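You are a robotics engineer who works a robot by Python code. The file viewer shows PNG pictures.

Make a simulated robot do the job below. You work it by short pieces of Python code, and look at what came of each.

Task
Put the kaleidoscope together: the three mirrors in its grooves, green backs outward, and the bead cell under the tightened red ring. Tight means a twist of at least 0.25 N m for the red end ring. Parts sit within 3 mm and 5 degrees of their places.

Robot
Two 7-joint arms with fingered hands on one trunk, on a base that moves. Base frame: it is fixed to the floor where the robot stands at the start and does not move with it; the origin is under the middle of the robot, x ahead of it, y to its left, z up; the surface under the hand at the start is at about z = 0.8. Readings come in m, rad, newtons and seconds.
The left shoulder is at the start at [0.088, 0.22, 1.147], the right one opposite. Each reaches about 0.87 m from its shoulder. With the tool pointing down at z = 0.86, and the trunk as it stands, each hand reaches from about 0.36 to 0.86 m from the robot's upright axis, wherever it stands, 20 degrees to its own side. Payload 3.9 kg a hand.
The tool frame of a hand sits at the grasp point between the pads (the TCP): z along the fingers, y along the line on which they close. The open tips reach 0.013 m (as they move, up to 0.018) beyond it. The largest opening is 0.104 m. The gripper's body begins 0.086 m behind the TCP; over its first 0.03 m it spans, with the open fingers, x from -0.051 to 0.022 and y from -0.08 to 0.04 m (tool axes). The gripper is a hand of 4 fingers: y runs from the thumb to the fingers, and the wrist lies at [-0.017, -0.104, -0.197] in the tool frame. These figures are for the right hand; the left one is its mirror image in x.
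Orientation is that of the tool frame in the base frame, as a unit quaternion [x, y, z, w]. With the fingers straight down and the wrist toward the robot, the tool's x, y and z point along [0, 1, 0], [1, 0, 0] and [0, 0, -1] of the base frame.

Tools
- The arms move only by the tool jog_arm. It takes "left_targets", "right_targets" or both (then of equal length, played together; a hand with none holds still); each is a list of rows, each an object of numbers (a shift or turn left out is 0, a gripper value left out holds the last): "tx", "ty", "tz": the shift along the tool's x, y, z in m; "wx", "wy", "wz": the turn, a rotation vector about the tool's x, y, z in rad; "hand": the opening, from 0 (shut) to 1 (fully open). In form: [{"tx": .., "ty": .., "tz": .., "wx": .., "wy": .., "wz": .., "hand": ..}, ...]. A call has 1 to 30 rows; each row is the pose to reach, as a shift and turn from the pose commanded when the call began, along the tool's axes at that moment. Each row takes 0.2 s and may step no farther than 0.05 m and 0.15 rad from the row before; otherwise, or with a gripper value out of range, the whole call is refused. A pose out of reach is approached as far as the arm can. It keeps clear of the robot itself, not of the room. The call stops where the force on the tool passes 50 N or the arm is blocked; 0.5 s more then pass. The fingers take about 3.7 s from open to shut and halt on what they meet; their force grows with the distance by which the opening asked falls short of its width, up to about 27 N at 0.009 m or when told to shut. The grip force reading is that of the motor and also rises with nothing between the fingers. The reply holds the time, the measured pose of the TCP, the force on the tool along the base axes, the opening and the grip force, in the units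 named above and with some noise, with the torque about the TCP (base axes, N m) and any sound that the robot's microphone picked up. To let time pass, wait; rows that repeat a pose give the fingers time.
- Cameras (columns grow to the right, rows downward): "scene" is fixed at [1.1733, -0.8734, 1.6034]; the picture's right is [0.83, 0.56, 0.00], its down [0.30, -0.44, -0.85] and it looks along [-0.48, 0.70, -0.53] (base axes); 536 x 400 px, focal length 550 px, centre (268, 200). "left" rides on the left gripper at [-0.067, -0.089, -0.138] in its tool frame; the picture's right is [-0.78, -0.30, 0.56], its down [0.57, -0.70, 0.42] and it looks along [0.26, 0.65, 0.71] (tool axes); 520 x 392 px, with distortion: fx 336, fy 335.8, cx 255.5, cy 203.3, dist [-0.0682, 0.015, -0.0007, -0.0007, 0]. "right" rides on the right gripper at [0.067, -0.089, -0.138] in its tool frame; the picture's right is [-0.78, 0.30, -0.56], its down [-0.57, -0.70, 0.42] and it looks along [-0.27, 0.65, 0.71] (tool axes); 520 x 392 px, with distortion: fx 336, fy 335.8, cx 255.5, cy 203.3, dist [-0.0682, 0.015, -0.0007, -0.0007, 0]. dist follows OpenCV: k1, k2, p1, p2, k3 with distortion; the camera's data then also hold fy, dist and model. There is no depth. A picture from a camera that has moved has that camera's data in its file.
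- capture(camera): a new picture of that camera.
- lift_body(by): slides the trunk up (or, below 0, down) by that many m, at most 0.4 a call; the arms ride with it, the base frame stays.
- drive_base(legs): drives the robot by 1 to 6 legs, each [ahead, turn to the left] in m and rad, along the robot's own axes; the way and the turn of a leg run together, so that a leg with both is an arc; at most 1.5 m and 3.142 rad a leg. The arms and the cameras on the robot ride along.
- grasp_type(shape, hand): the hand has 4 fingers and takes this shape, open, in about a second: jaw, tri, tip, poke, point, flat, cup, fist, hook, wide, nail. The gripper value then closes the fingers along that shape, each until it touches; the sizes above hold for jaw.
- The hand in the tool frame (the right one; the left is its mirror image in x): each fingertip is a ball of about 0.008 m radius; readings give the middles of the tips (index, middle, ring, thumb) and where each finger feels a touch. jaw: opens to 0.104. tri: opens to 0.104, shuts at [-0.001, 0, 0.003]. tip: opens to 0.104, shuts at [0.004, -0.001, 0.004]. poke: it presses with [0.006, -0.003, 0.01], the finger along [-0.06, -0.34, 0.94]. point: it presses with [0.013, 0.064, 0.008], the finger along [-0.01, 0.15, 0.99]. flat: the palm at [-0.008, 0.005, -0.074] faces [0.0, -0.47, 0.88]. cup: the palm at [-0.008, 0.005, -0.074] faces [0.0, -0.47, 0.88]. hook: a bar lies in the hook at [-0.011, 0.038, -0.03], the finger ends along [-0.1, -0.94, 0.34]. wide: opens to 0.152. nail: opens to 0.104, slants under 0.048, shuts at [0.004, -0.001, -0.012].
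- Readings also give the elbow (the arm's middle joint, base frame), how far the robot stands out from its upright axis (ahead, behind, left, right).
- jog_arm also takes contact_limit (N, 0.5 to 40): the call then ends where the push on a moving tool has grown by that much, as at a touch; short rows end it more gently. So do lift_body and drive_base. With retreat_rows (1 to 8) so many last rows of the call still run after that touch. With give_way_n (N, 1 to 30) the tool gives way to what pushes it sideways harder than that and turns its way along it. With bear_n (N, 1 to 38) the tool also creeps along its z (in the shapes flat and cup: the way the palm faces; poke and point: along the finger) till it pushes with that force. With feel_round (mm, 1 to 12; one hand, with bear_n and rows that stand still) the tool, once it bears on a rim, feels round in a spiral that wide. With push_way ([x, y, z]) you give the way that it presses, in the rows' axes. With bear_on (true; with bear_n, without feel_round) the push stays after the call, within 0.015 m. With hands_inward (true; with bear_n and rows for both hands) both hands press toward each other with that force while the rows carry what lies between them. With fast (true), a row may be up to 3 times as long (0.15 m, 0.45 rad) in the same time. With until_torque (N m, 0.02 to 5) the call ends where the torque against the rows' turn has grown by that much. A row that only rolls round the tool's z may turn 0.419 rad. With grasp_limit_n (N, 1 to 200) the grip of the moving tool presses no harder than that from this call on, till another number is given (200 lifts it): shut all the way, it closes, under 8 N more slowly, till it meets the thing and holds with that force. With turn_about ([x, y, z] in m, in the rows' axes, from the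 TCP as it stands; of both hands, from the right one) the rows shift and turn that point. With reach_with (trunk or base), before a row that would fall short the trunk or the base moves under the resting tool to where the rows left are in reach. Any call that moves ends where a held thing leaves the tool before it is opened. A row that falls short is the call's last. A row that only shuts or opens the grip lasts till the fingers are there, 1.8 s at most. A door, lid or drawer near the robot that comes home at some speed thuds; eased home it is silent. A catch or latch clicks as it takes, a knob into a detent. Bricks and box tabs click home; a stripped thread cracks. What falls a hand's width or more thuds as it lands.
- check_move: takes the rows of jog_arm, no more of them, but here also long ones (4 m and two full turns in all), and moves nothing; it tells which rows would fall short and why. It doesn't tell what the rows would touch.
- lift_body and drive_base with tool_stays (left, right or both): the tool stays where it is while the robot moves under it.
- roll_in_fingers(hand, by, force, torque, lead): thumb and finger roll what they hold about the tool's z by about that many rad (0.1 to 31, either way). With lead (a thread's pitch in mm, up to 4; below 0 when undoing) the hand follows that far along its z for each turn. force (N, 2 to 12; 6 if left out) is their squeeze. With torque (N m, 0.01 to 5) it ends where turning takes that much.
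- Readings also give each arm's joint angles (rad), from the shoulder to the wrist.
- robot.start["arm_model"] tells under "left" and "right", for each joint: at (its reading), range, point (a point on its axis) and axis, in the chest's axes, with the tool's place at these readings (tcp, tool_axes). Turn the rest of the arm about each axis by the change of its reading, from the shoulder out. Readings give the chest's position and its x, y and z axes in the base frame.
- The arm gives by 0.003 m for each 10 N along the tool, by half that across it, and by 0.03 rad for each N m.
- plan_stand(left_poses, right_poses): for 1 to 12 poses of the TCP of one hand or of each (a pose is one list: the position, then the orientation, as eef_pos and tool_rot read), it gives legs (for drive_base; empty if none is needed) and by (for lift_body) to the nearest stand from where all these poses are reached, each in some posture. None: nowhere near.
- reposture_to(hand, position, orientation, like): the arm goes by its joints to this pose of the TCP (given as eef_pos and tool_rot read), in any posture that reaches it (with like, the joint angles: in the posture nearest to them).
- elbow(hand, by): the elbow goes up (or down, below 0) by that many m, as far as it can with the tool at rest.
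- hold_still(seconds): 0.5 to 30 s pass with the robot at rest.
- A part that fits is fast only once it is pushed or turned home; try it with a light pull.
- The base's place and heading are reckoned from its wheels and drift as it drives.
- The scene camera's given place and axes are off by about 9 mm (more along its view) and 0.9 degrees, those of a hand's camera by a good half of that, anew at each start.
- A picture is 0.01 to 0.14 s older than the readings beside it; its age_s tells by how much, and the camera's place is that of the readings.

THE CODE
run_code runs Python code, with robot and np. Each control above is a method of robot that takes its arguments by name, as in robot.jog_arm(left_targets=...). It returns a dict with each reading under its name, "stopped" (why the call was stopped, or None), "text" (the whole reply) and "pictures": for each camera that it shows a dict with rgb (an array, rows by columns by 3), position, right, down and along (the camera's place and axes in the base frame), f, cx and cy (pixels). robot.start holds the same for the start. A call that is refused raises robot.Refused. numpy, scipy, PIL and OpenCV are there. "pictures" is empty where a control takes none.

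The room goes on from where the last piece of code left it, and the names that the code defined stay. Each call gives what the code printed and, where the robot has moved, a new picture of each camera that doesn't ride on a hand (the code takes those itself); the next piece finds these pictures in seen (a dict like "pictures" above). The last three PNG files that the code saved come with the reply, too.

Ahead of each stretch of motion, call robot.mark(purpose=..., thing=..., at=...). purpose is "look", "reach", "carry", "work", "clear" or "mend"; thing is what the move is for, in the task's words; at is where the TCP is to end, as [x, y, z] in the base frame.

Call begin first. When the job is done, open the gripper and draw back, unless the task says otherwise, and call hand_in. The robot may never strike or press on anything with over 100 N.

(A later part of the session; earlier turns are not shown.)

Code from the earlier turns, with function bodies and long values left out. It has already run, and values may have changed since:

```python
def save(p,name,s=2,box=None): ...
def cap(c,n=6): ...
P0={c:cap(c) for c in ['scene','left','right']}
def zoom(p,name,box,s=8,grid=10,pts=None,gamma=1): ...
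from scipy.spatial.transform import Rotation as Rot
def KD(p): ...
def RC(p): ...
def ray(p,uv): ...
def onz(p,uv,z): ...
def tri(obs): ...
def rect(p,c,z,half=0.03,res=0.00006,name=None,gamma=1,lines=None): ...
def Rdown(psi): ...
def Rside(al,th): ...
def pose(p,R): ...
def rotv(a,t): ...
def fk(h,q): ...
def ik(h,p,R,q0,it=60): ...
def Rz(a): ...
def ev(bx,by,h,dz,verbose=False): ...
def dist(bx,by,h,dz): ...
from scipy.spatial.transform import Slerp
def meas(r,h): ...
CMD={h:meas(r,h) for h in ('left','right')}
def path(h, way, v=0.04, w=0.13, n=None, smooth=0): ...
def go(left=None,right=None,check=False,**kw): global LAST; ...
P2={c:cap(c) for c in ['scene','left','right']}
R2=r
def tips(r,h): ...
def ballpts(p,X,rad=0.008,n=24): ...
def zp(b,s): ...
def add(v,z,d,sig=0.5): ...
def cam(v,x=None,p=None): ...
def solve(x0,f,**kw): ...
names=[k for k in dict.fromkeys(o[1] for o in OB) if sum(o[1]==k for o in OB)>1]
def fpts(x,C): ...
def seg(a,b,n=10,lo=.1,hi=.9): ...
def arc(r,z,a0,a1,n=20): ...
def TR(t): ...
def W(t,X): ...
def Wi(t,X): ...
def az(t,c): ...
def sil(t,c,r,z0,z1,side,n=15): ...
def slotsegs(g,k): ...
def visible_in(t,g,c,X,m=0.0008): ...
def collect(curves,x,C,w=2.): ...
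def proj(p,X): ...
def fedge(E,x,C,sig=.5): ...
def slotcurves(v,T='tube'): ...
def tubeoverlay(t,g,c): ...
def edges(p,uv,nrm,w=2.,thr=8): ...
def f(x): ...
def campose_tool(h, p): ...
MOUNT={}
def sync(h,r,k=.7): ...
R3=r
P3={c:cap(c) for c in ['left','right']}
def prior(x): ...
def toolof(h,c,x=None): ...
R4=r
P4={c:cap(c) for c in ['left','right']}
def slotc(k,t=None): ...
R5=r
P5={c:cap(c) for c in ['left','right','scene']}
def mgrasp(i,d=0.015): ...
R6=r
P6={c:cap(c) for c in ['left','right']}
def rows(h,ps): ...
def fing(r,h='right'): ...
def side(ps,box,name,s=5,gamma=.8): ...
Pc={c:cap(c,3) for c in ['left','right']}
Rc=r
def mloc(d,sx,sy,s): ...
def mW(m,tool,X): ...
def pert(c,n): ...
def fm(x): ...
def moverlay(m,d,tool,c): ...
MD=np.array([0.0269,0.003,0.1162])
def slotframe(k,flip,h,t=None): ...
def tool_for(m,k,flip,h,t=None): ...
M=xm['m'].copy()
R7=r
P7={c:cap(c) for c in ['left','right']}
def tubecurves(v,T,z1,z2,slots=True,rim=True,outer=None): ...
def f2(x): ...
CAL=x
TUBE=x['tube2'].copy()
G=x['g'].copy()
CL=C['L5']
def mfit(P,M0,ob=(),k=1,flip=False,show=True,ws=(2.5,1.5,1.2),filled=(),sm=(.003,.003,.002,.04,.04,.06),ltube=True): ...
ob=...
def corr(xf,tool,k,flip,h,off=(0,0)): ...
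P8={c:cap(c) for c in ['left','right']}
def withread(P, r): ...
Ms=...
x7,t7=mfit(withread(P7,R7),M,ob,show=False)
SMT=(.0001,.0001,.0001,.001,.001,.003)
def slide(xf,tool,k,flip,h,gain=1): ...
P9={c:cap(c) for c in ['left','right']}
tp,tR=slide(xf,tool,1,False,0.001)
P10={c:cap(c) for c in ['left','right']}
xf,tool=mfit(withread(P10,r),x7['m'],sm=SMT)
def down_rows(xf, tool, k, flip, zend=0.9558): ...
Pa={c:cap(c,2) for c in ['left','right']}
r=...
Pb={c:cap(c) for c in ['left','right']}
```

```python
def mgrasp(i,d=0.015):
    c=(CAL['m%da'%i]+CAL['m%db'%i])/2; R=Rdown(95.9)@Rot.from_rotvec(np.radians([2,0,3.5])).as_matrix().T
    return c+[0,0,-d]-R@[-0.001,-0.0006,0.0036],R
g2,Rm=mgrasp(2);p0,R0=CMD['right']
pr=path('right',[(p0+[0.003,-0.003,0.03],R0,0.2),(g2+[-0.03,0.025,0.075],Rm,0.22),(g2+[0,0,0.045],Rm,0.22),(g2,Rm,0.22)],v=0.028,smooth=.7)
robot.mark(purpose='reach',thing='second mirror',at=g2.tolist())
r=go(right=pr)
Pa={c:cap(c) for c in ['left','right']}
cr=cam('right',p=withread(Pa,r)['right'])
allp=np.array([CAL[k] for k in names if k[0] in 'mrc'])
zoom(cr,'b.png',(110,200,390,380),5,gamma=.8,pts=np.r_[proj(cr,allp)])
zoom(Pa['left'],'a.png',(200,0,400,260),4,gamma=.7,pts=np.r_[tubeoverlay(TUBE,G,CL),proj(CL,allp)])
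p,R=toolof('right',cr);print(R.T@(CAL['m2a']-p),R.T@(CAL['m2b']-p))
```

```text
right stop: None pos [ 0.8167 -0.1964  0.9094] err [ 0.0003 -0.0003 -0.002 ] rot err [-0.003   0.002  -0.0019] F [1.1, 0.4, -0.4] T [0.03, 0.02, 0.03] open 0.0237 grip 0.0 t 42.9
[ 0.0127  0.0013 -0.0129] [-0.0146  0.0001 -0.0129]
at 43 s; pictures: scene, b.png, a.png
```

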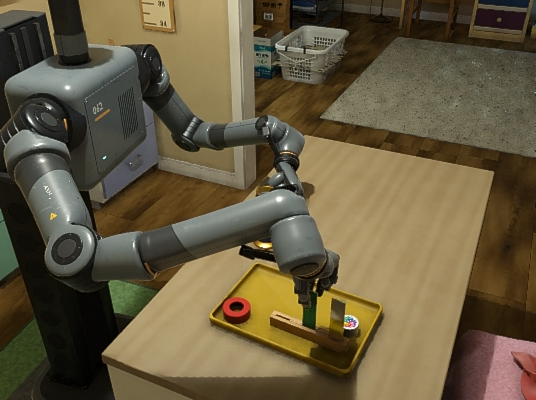

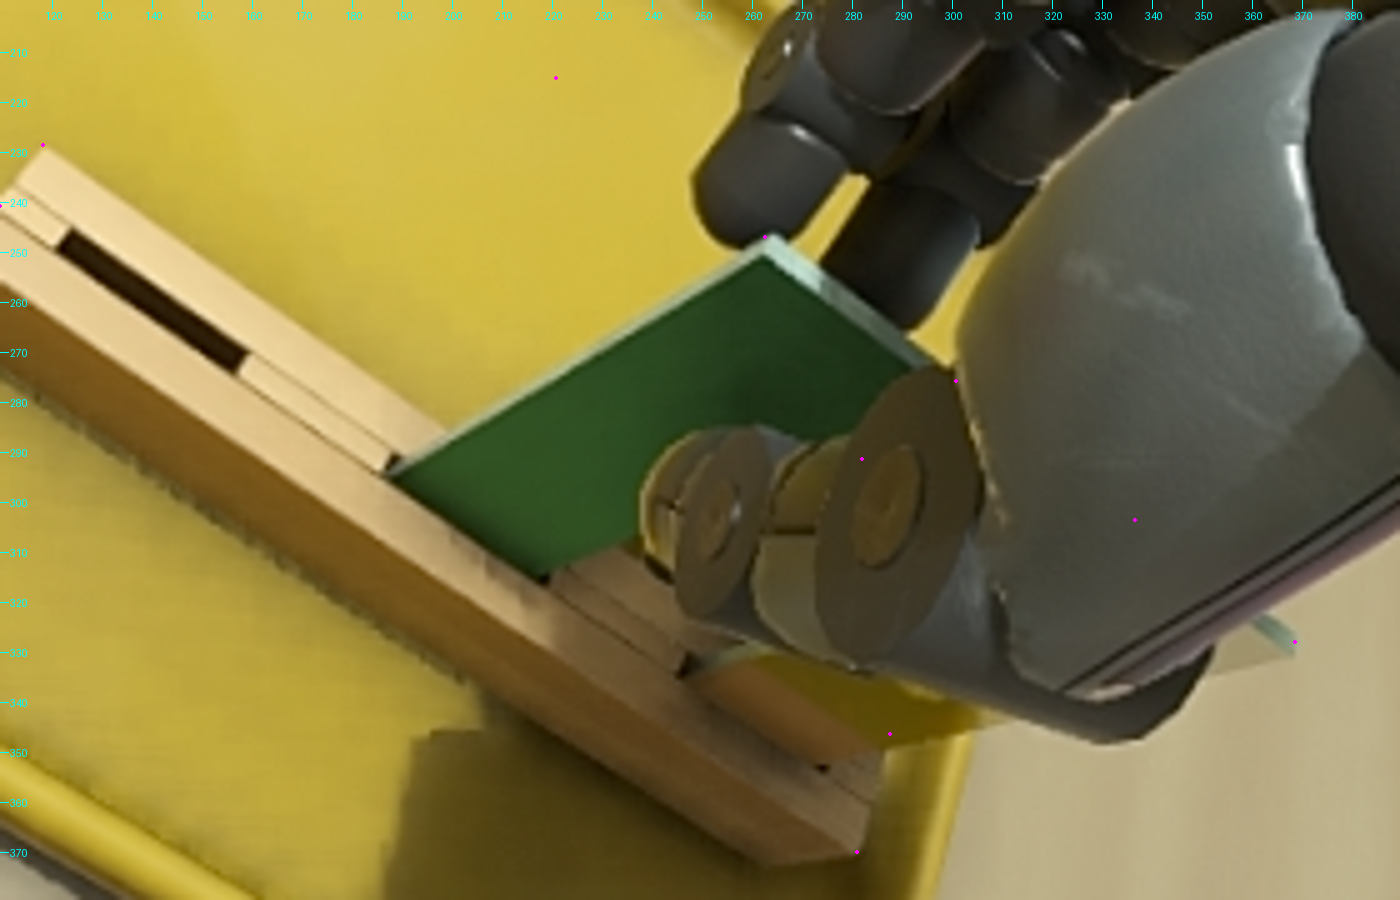

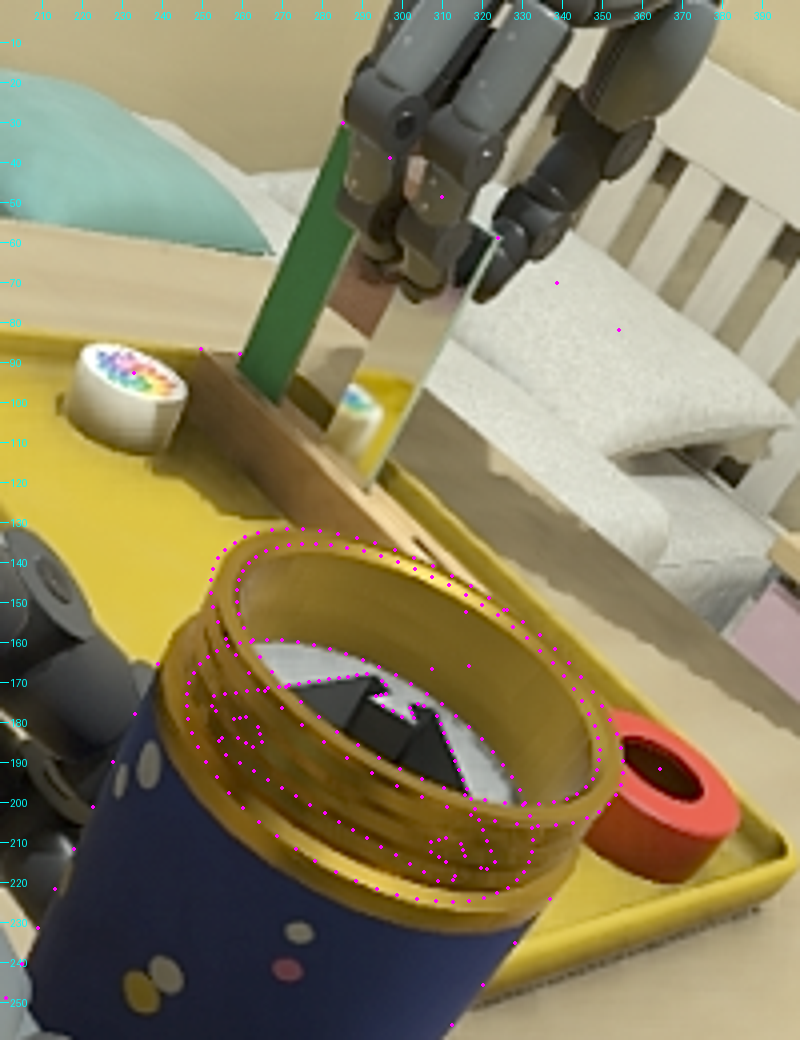

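```python
def fetch(name,k,flip,Mg):
    r=go(right=[(*CMD['right'],0.)],grasp_limit_n=15);fing(r)
    tp,tR=tool_for(Mg,k,flip,0.022);p0,R0=CMD['right']
    robot.mark(purpose='carry',thing=name,at=[*map(float,tp[:2]),0.955])
    r=go(right=[(p0+[0,0,d],R0,0.) for d in (.002,.005,.009,.014,.019,.024,.029,.034,.038)],contact_limit=3);fing(r)
    if r['stopped'] or not r.get('right_touch') or r['right_grasp_force']<8: return r
    p0=CMD['right'][0]; Rmid=Slerp([0,1],Rot.from_matrix([R0,tR]))(0.5).as_matrix()
    mid=(p0+tp)/2; mid[2]=1.06
    r=go(right=path('right',[(p0+[-0.005,0.005,0.03],R0),(mid,Rmid),(tp+[0.017,-0.015,0.014],tR),(tp,tR)],v=0.025,w=.11,smooth=1));fing(r)
    return r
Mg=np.r_[-0.0012,-0.0045,0.1035,np.radians([2.3,-0.5,5.5])]
r=fetch('second mirror',2,True,Mg);R7=r
P7=withread({c:cap(c) for c in ['left','right']},r)
cl=dict(CL,rgb=P7['left']['rgb']);cr=cam('right',p=P7['right']);tool=toolof('right',cr)
zoom(cr,'a.png',(130,225,290,355),8,gamma=.7,pts=np.r_[moverlay(Mg,MD,tool,cr),tubeoverlay(TUBE,G,cr)[:87]])
zoom(cl,'b.png',(250,0,450,220),5,gamma=.8,pts=moverlay(Mg,MD,tool,cl))
```

```text
right stop: None pos [ 0.8169 -0.1961  0.9093] err [ 0.0005 -0.     -0.0021] rot err [-0.003   0.002  -0.0019] F [-0.5, 1.1, -0.6] T [0.0, 0.04, -0.03] open 0.0001 grip 15.1 t 44.8
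[[0.0071, 0.0061, 0.0047], [-0.0115, 0.0054, 0.0022], [-0.0297, -0.0071, -0.0588], [-0.0003, -0.0087, 0.0029]] [[0.0068, 0.0002, 0.0041], [-0.0111, -0.0005, 0.0023], None, [0.0003, -0.0024, 0.0019]] [-0.1, 0.07, 0.17] []
right stop: None pos [ 0.816  -0.1968  0.9485] err [-0.0004 -0.0007 -0.0009] rot err [-0.0029  0.     -0.0019] F [-1.1, 0.5, -0.9] T [0.04, 0.01, -0.01] open 0.0001 grip 14.6 t 47.0
[[0.0071, 0.0061, 0.0047], [-0.0115, 0.0054, 0.0022], [-0.0303, -0.0044, -0.0648], [-0.0003, -0.0087, 0.0029]] [[0.0074, 0.0, 0.0042], [-0.0109, -0.0001, 0.0031], None, [-0.0006, -0.0023, 0.0029]] None []
right stop: None pos [0.569  0.0063 1.0531] err [ 0.001  -0.0005 -0.0005] rot err [-0.0014  0.0055 -0.0021] F [-1.1, -0.4, -0.8] T [-0.01, 0.01, 0.01] open 0.0001 grip 15.2 t 50.4
[[0.0069, 0.0047, 0.0041], [-0.0115, 0.0054, 0.0022], [-0.0303, -0.0044, -0.0648], [-0.0003, -0.0087, 0.0029]] [[0.0069, -0.0003, 0.0042], [-0.0111, -0.0001, 0.0031], None, [0.0005, -0.0023, 0.0035]] None []
at 50 s; pictures: scene, a.png, b.png
```

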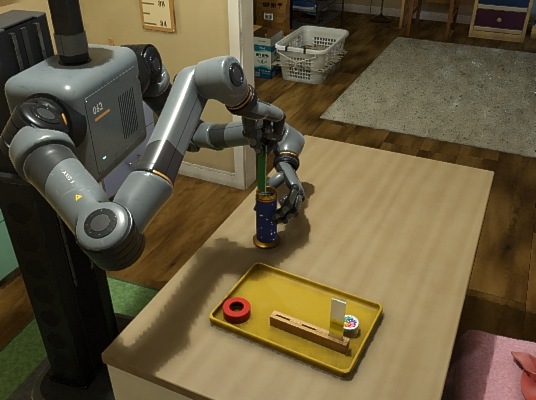

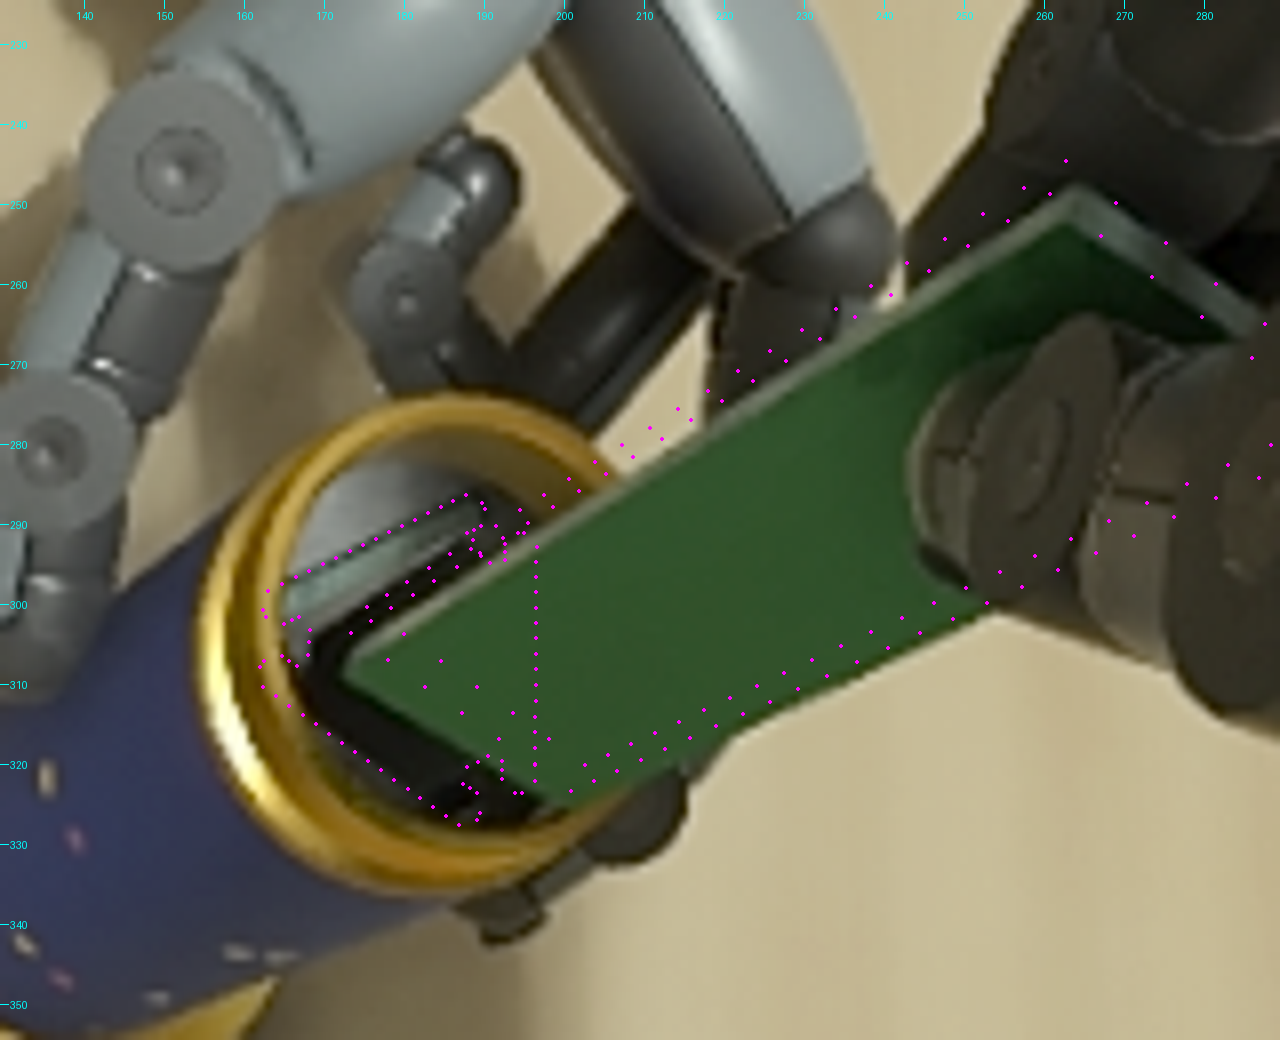

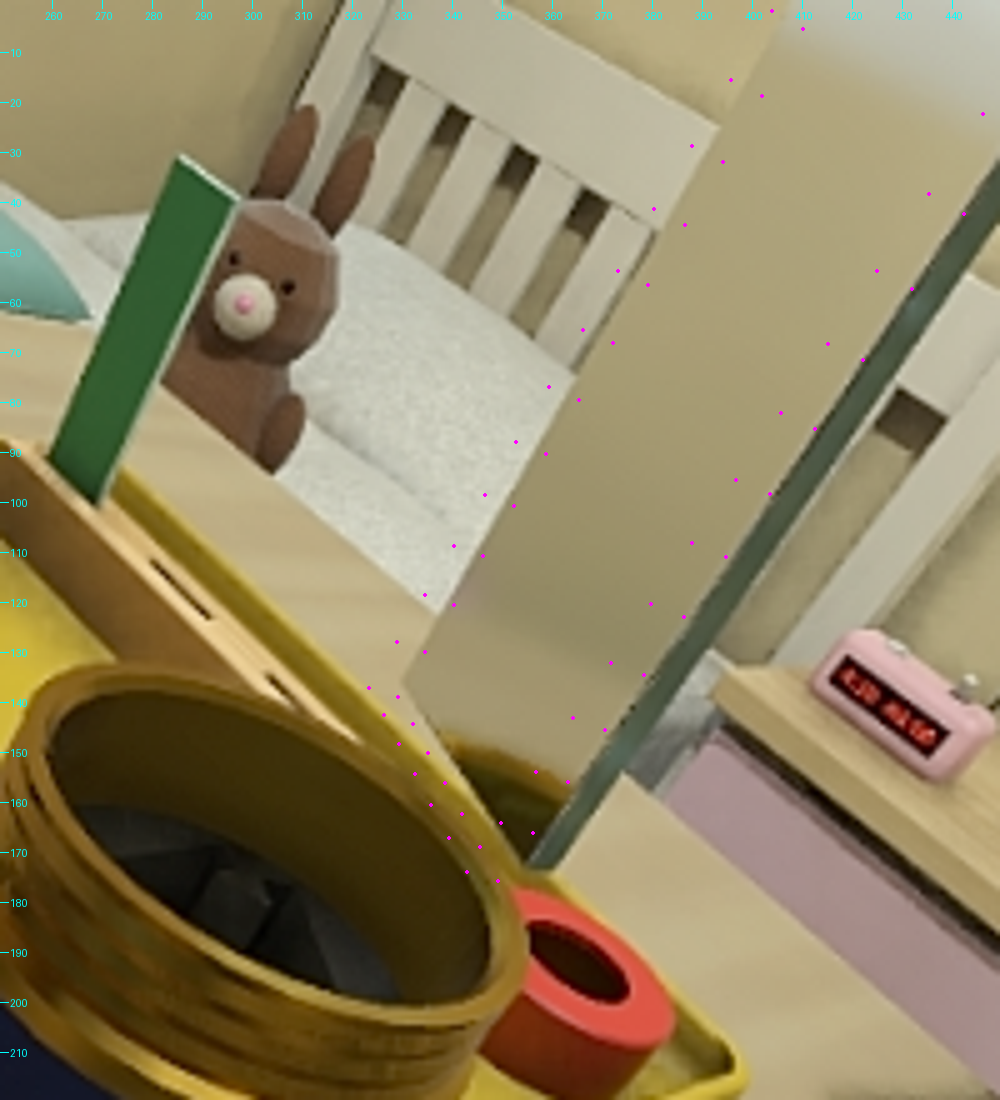

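```python
edges.__defaults__=(2.,4)
zr=zp((130,225),8);zl=zp((250,0),5)
ob=[('r',(1,1,1),zr(1077,182)),('r',(1,-1,0),zr(341,674)),('r',(-1,-1,0),zr(562,812)),('l',(-1,1,0),zl(401,682)),('l',(1,1,0),zl(522,860)),('l',(1,-1,0),zl(552,870))]
x7,t7=mfit(P7,Mg,ob,k=2,flip=True,filled=(1,))
```

```text
cost 29.5/217 m [ -1.6263  -7.7822 102.4412] [ 3.6117 -0.2     1.5524] n [-0.0544 -0.4249  0.4808  0.3174  0.4353 -0.1895] dtube [-0.0988 -0.1536  0.0059 -0.958   0.4333 -0.3351]
bottom in slot frame (along,across,down) mm [ -2.1857  -3.2823 -22.7365] angles [ 1.3661  0.4333 -3.7903] sd [0.2211 0.1883 0.4634] [0.1157 0.107  0.2048]
at 50 s; pictures: a.png, b.png
```

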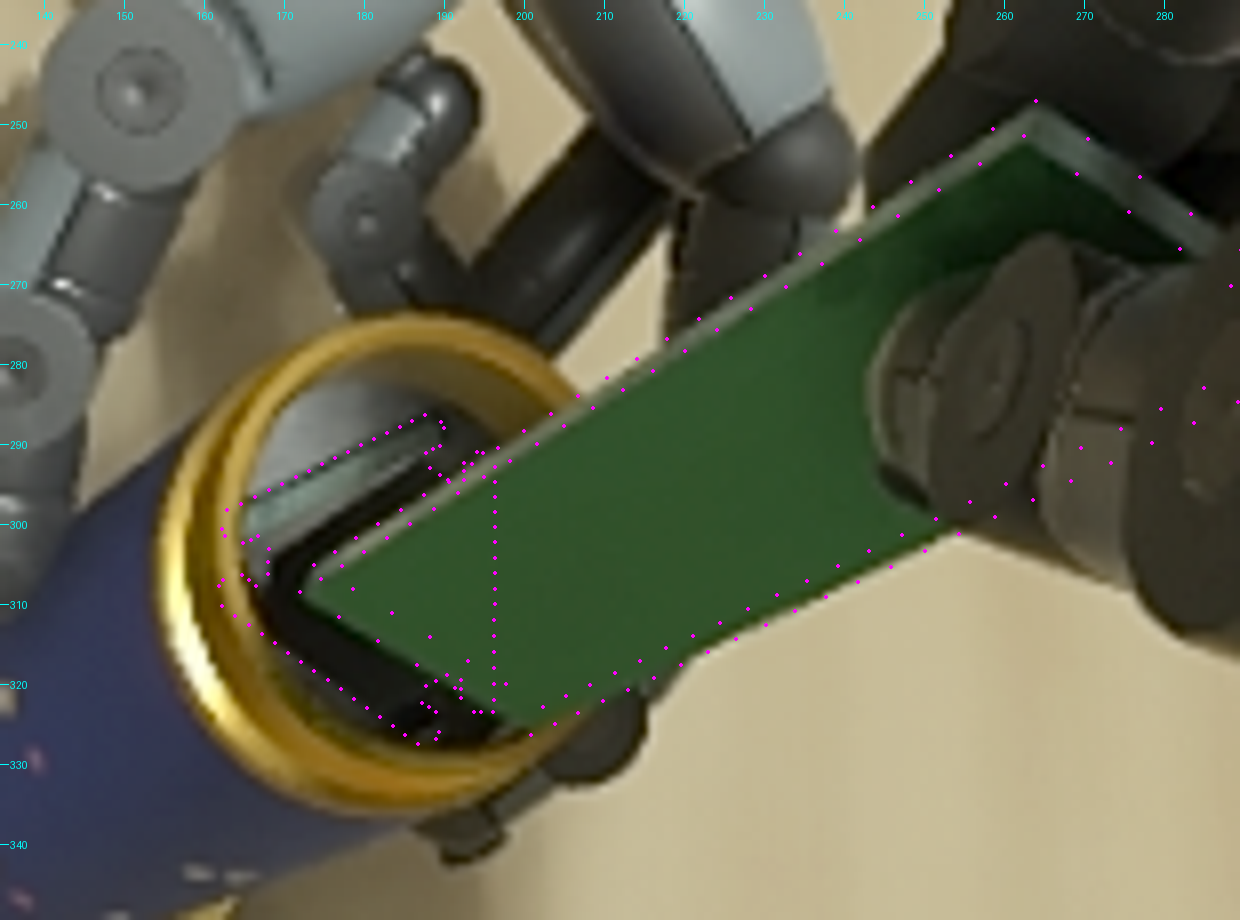

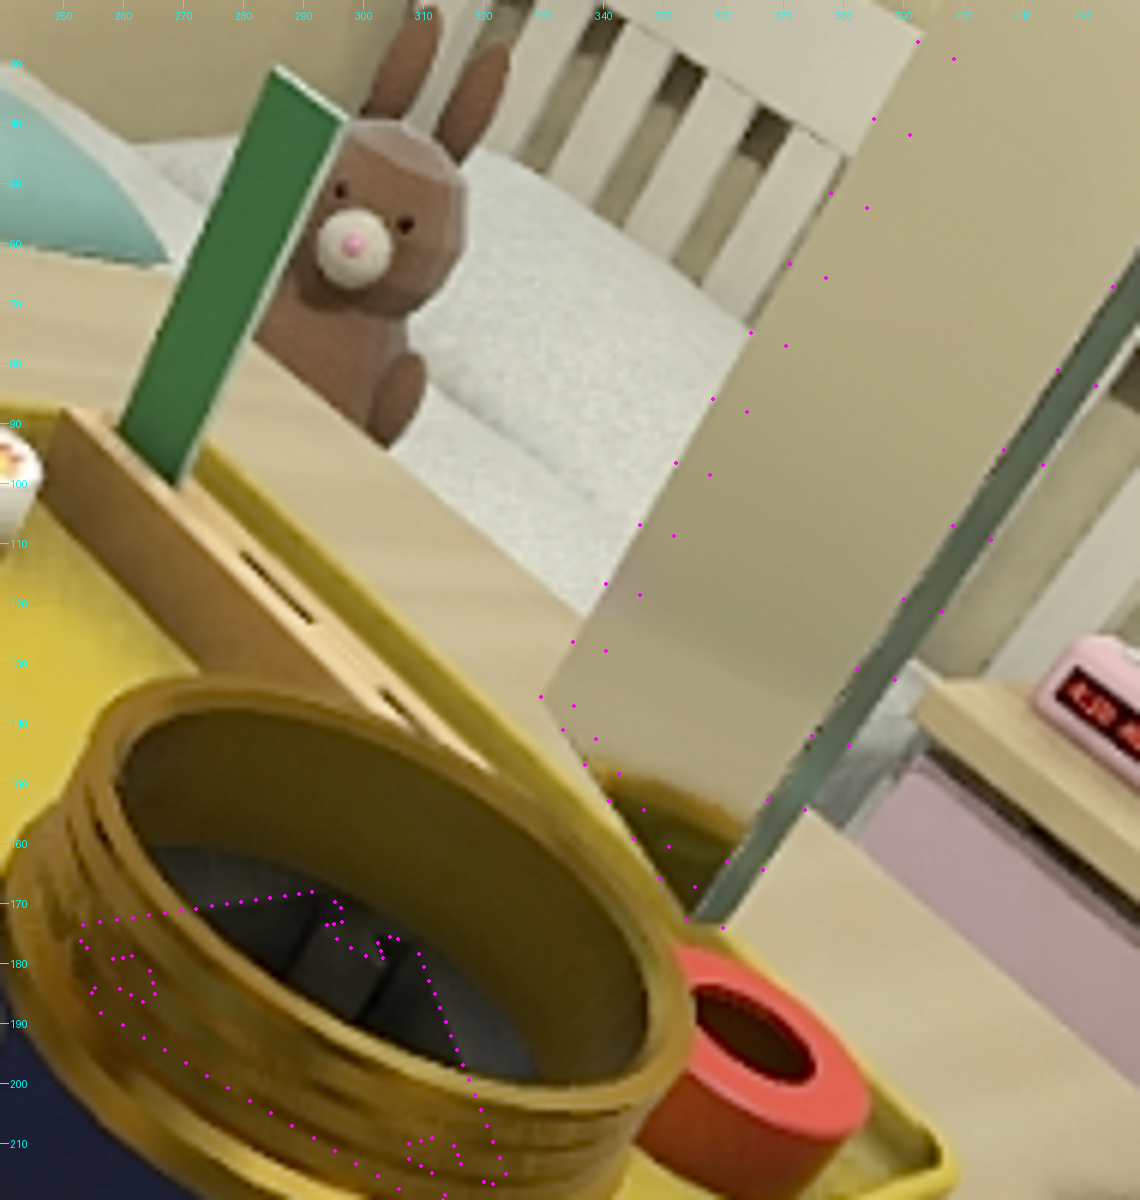

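```python
tp,tR=corr(x7,t7,2,True,0.003)
r=go(right=[(tp+[0,0,d],tR,0.) for d in(.0155,.010,.005,0)],contact_limit=3);fing(r)
P8=withread({c:cap(c,10) for c in ['left','right']},r)
xf,tool=mfit(P8,x7['m'],ob[:3],k=2,flip=True,filled=(1,),sm=(.0003,.0003,.0002,.003,.003,.006))
side([P7['right'],P8['right']],(150,235,290,350),'c.png',5,.6)
zoom(P8['left'],'b.png',(260,130,360,215),12,gamma=.5,pts=np.r_[moverlay(xf['m'],MD,tool,CL),tubeoverlay(xf['t'],G,CL)[:87]])
```

```text
right stop: None pos [0.5667 0.0084 1.0319] err [ 0.001  -0.0003 -0.0021] rot err [-0.0073  0.0026  0.0008] F [0.1, 0.9, -0.2] T [0.03, -0.02, -0.03] open 0.0001 grip 14.8 t 51.7
[[0.0069, 0.0047, 0.0041], [-0.011, 0.0062, 0.0039], [-0.0303, -0.0044, -0.0648], [0.0012, -0.009, 0.0036]] [[0.0071, -0.0001, 0.0035], [-0.0114, 0.0006, 0.0035], None, [0.0006, -0.0034, 0.0025]] None []
cost 39.9/165 m [ -0.4522  -7.7465 102.6316] [3.7875 0.3225 1.9676] n [-0.4119  0.0225  0.2164 -0.0119  2.0732 -0.347 ] dtube [-0.1582 -0.1502 -0.013  -0.2402  0.1947 -0.0444]
bottom in slot frame (along,across,down) mm [ 1.9299 -0.6448 -1.301 ] angles [0.5577 0.3773 0.3024] sd [0.258  0.1912 0.2685] [0.1657 0.17   0.2168]
at 52 s; pictures: scene, a.png, c.png, b.png
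```

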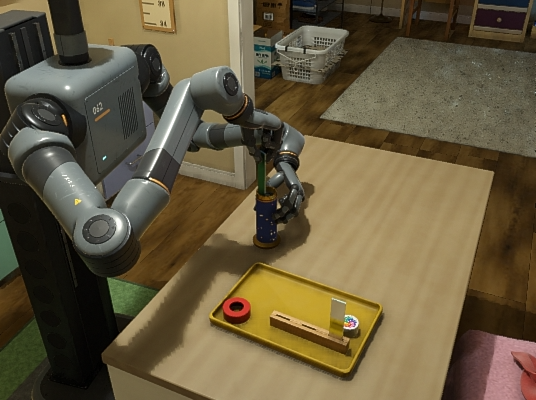

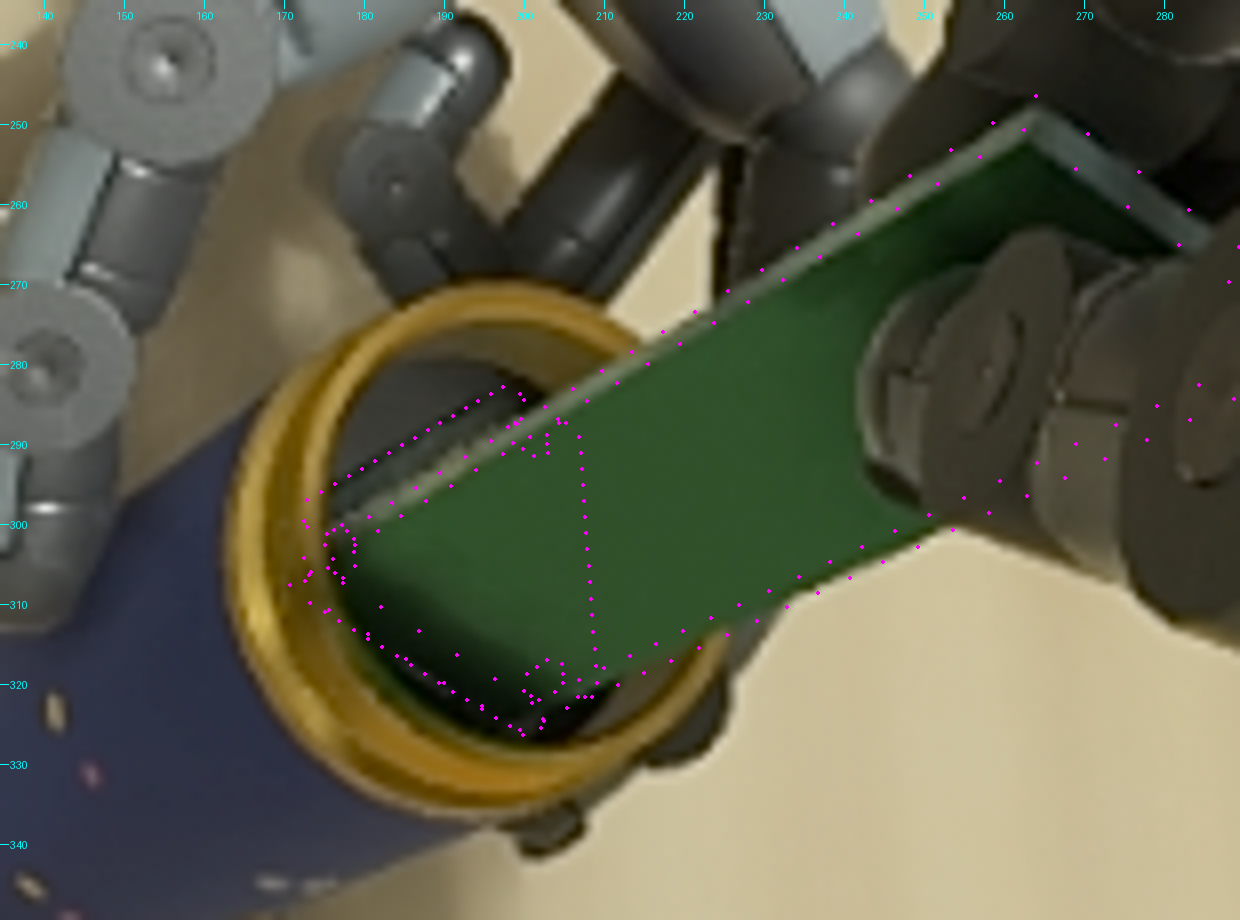

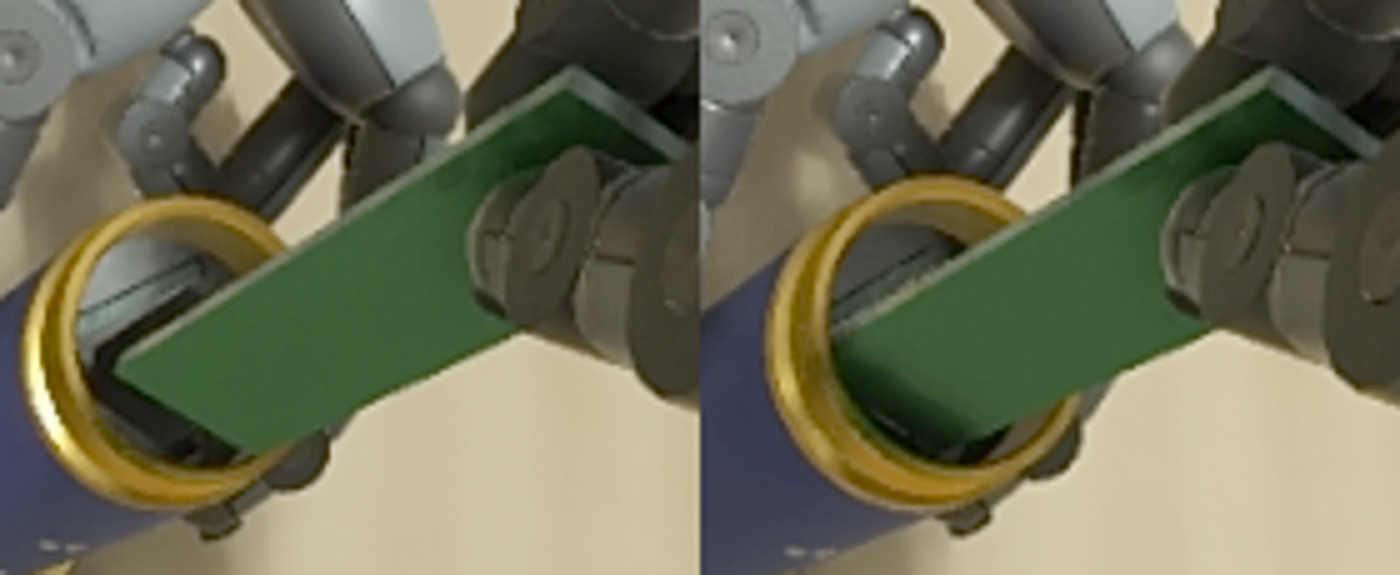

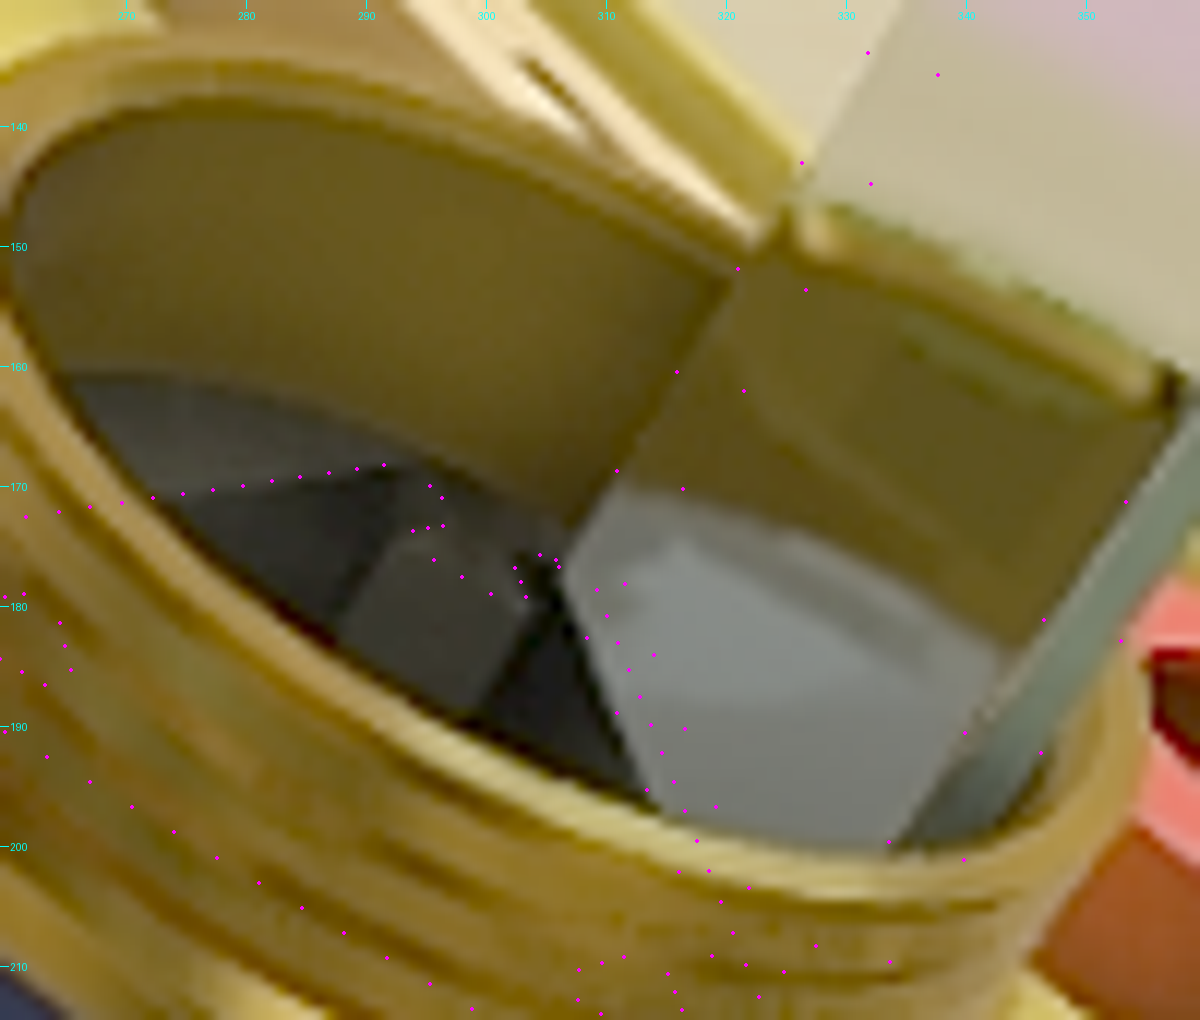

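```python
zr=zp((135,235),8);zl=zp((260,130),12)
ob2=[('r',(1,1,1),zr(1038,103)),('l',(-1,1,0),zl(558,570))]
SMM=(.002,.002,.0005,.02,.02,.02)
xf,tool=mfit(P8,xf['m'],ob2,k=2,flip=True,filled=(1,),sm=SMM,ws=(2,1.3,.8))
zoom(P8['left'],'b.png',(260,130,360,215),12,gamma=.5,pts=np.r_[moverlay(xf['m'],MD,tool,CL),tubeoverlay(xf['t'],G,CL)[:87]])
```

```text
cost 15.5/190 m [  0.6858  -7.8903 102.6518] [3.6109 0.9999 2.1572] n [-0.1503  0.0883  0.2977  0.5555  0.3723 -0.0793] dtube [-0.1463 -0.1327 -0.0117 -0.6058  0.1197 -0.6115]
bottom in slot frame (along,across,down) mm [ 2.5319 -0.3942 -1.568 ] angles [0.3083 0.9942 0.4245] sd [0.2087 0.2592 0.3346] [0.1279 0.1152 0.1925]
at 52 s; pictures: a.png, b.png
```

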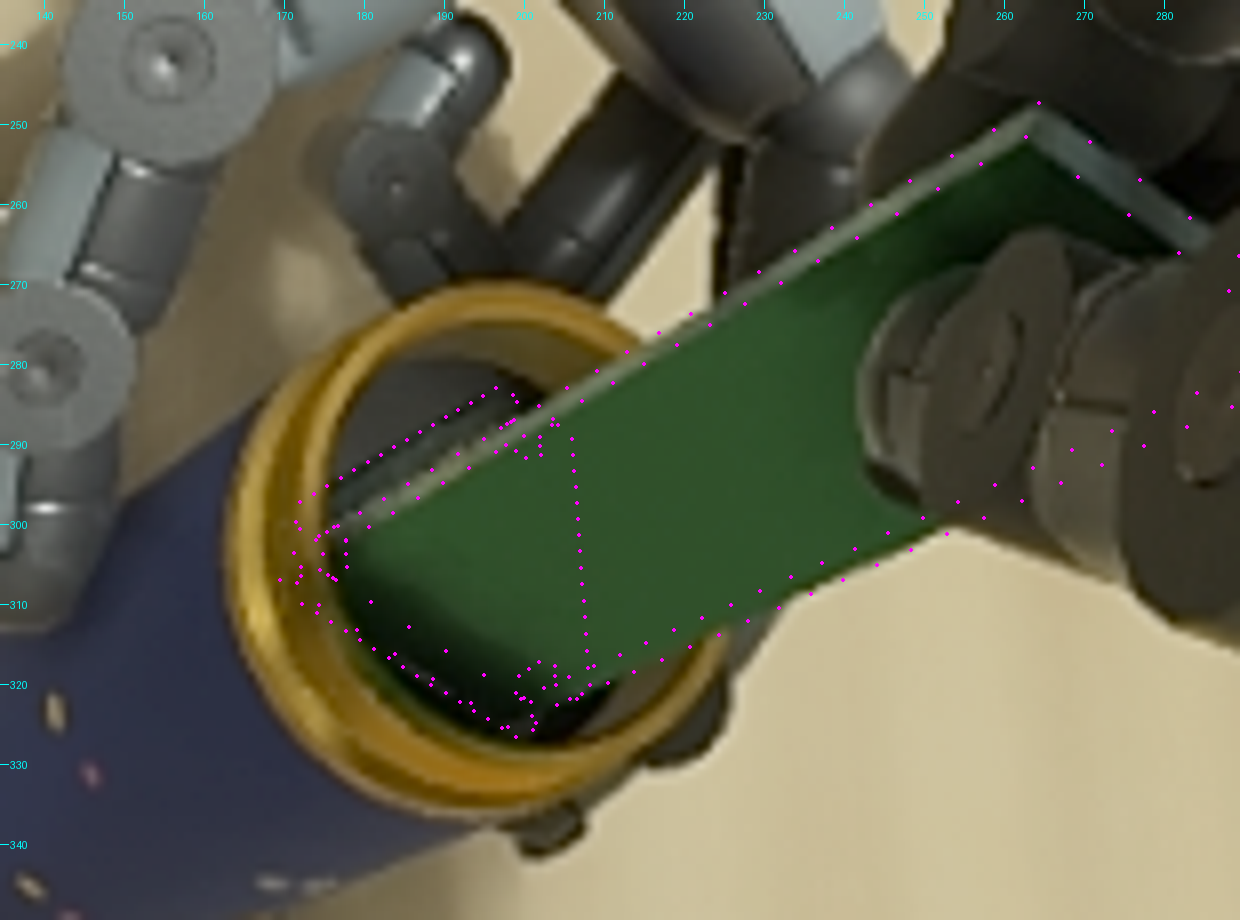

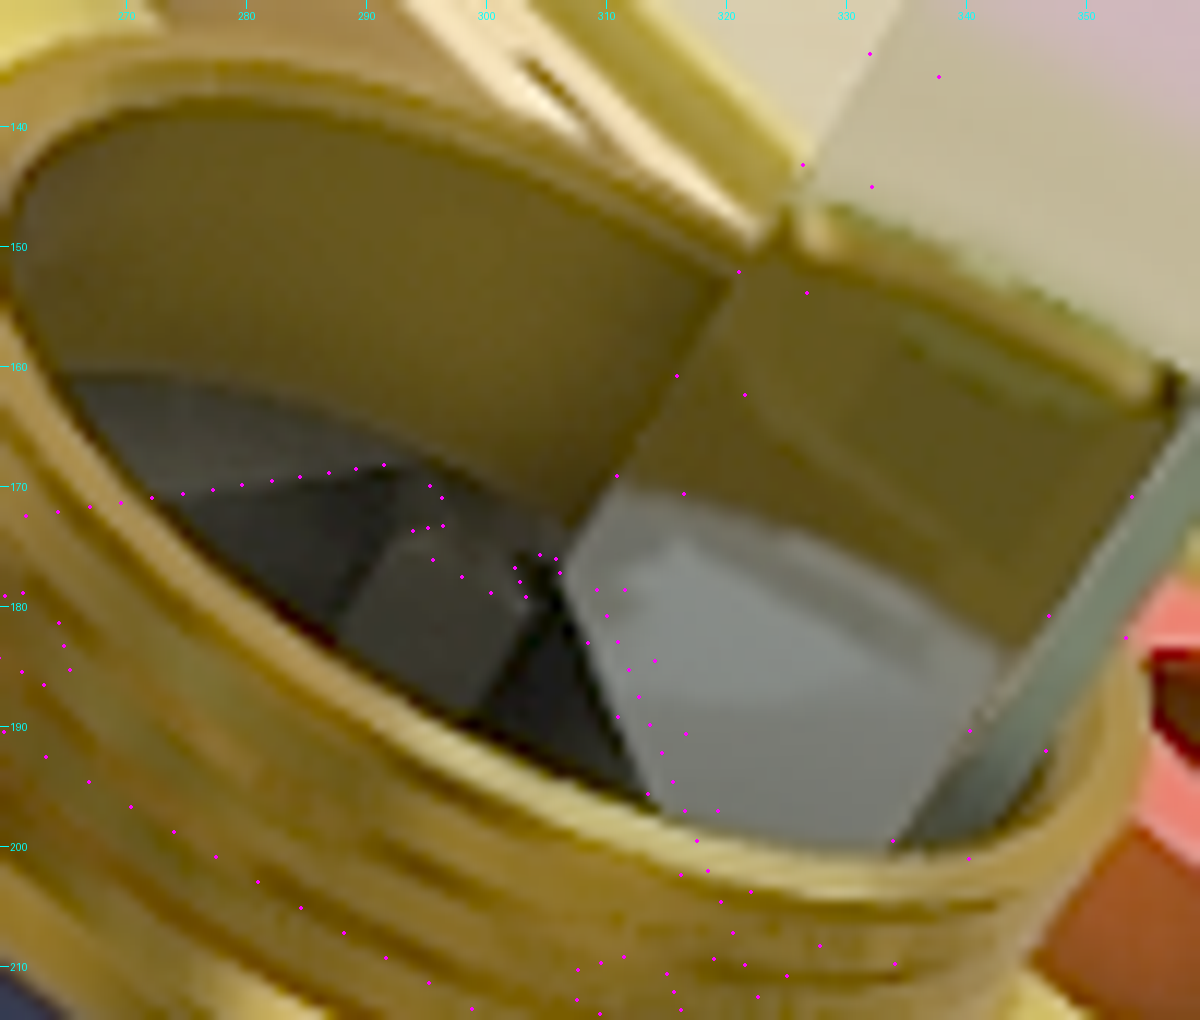

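```python
tp,tR=corr(xf,tool,2,True,0.0016)
r=go(right=[(tp,tR,0.)],contact_limit=2);fing(r)
P9=withread({c:cap(c,10) for c in ['left','right']},r)
xf,tool=mfit(P9,xf['m'],ob2[:1],k=2,flip=True,filled=(1,),sm=(.001,.001,.0003,.01,.01,.01),ws=(2.5,2,1.3,.8))
zoom(P9['left'],'b.png',(260,130,360,215),12,gamma=.5,pts=np.r_[moverlay(xf['m'],MD,tool,CL),tubeoverlay(xf['t'],G,CL)[:87]])
```

```text
right stop: None pos [0.5654 0.0082 1.0325] err [-0.001  -0.0001 -0.0015] rot err [-0.003   0.0037  0.0008] F [-0.3, -0.5, 0.4] T [0.0, -0.01, 0.02] open 0.0001 grip 15.1 t 52.1
[[0.0069, 0.0047, 0.0041], [-0.011, 0.0062, 0.0039], [-0.0303, -0.0044, -0.0648], [0.0012, -0.009, 0.0036]] [[0.0071, -0.0003, 0.0043], [-0.0104, 0.0002, 0.0028], None, [0.0014, -0.0038, 0.0028]] None []
cost 24.1/186 m [  1.2086  -8.6546 102.7159] [4.029  1.2987 2.5051] n [-0.1235 -0.0064 -0.2785  1.0788  1.6089 -0.274 ] dtube [-0.0868 -0.1723  0.0058 -2.3731 -0.1724 -1.3747]
bottom in slot frame (along,across,down) mm [ 2.3856 -0.5301 -0.9365] angles [0.1256 0.466  0.291 ] sd [0.1902 0.2171 0.2589] [0.1294 0.1347 0.1932]
at 52 s; pictures: scene, a.png, b.png
```

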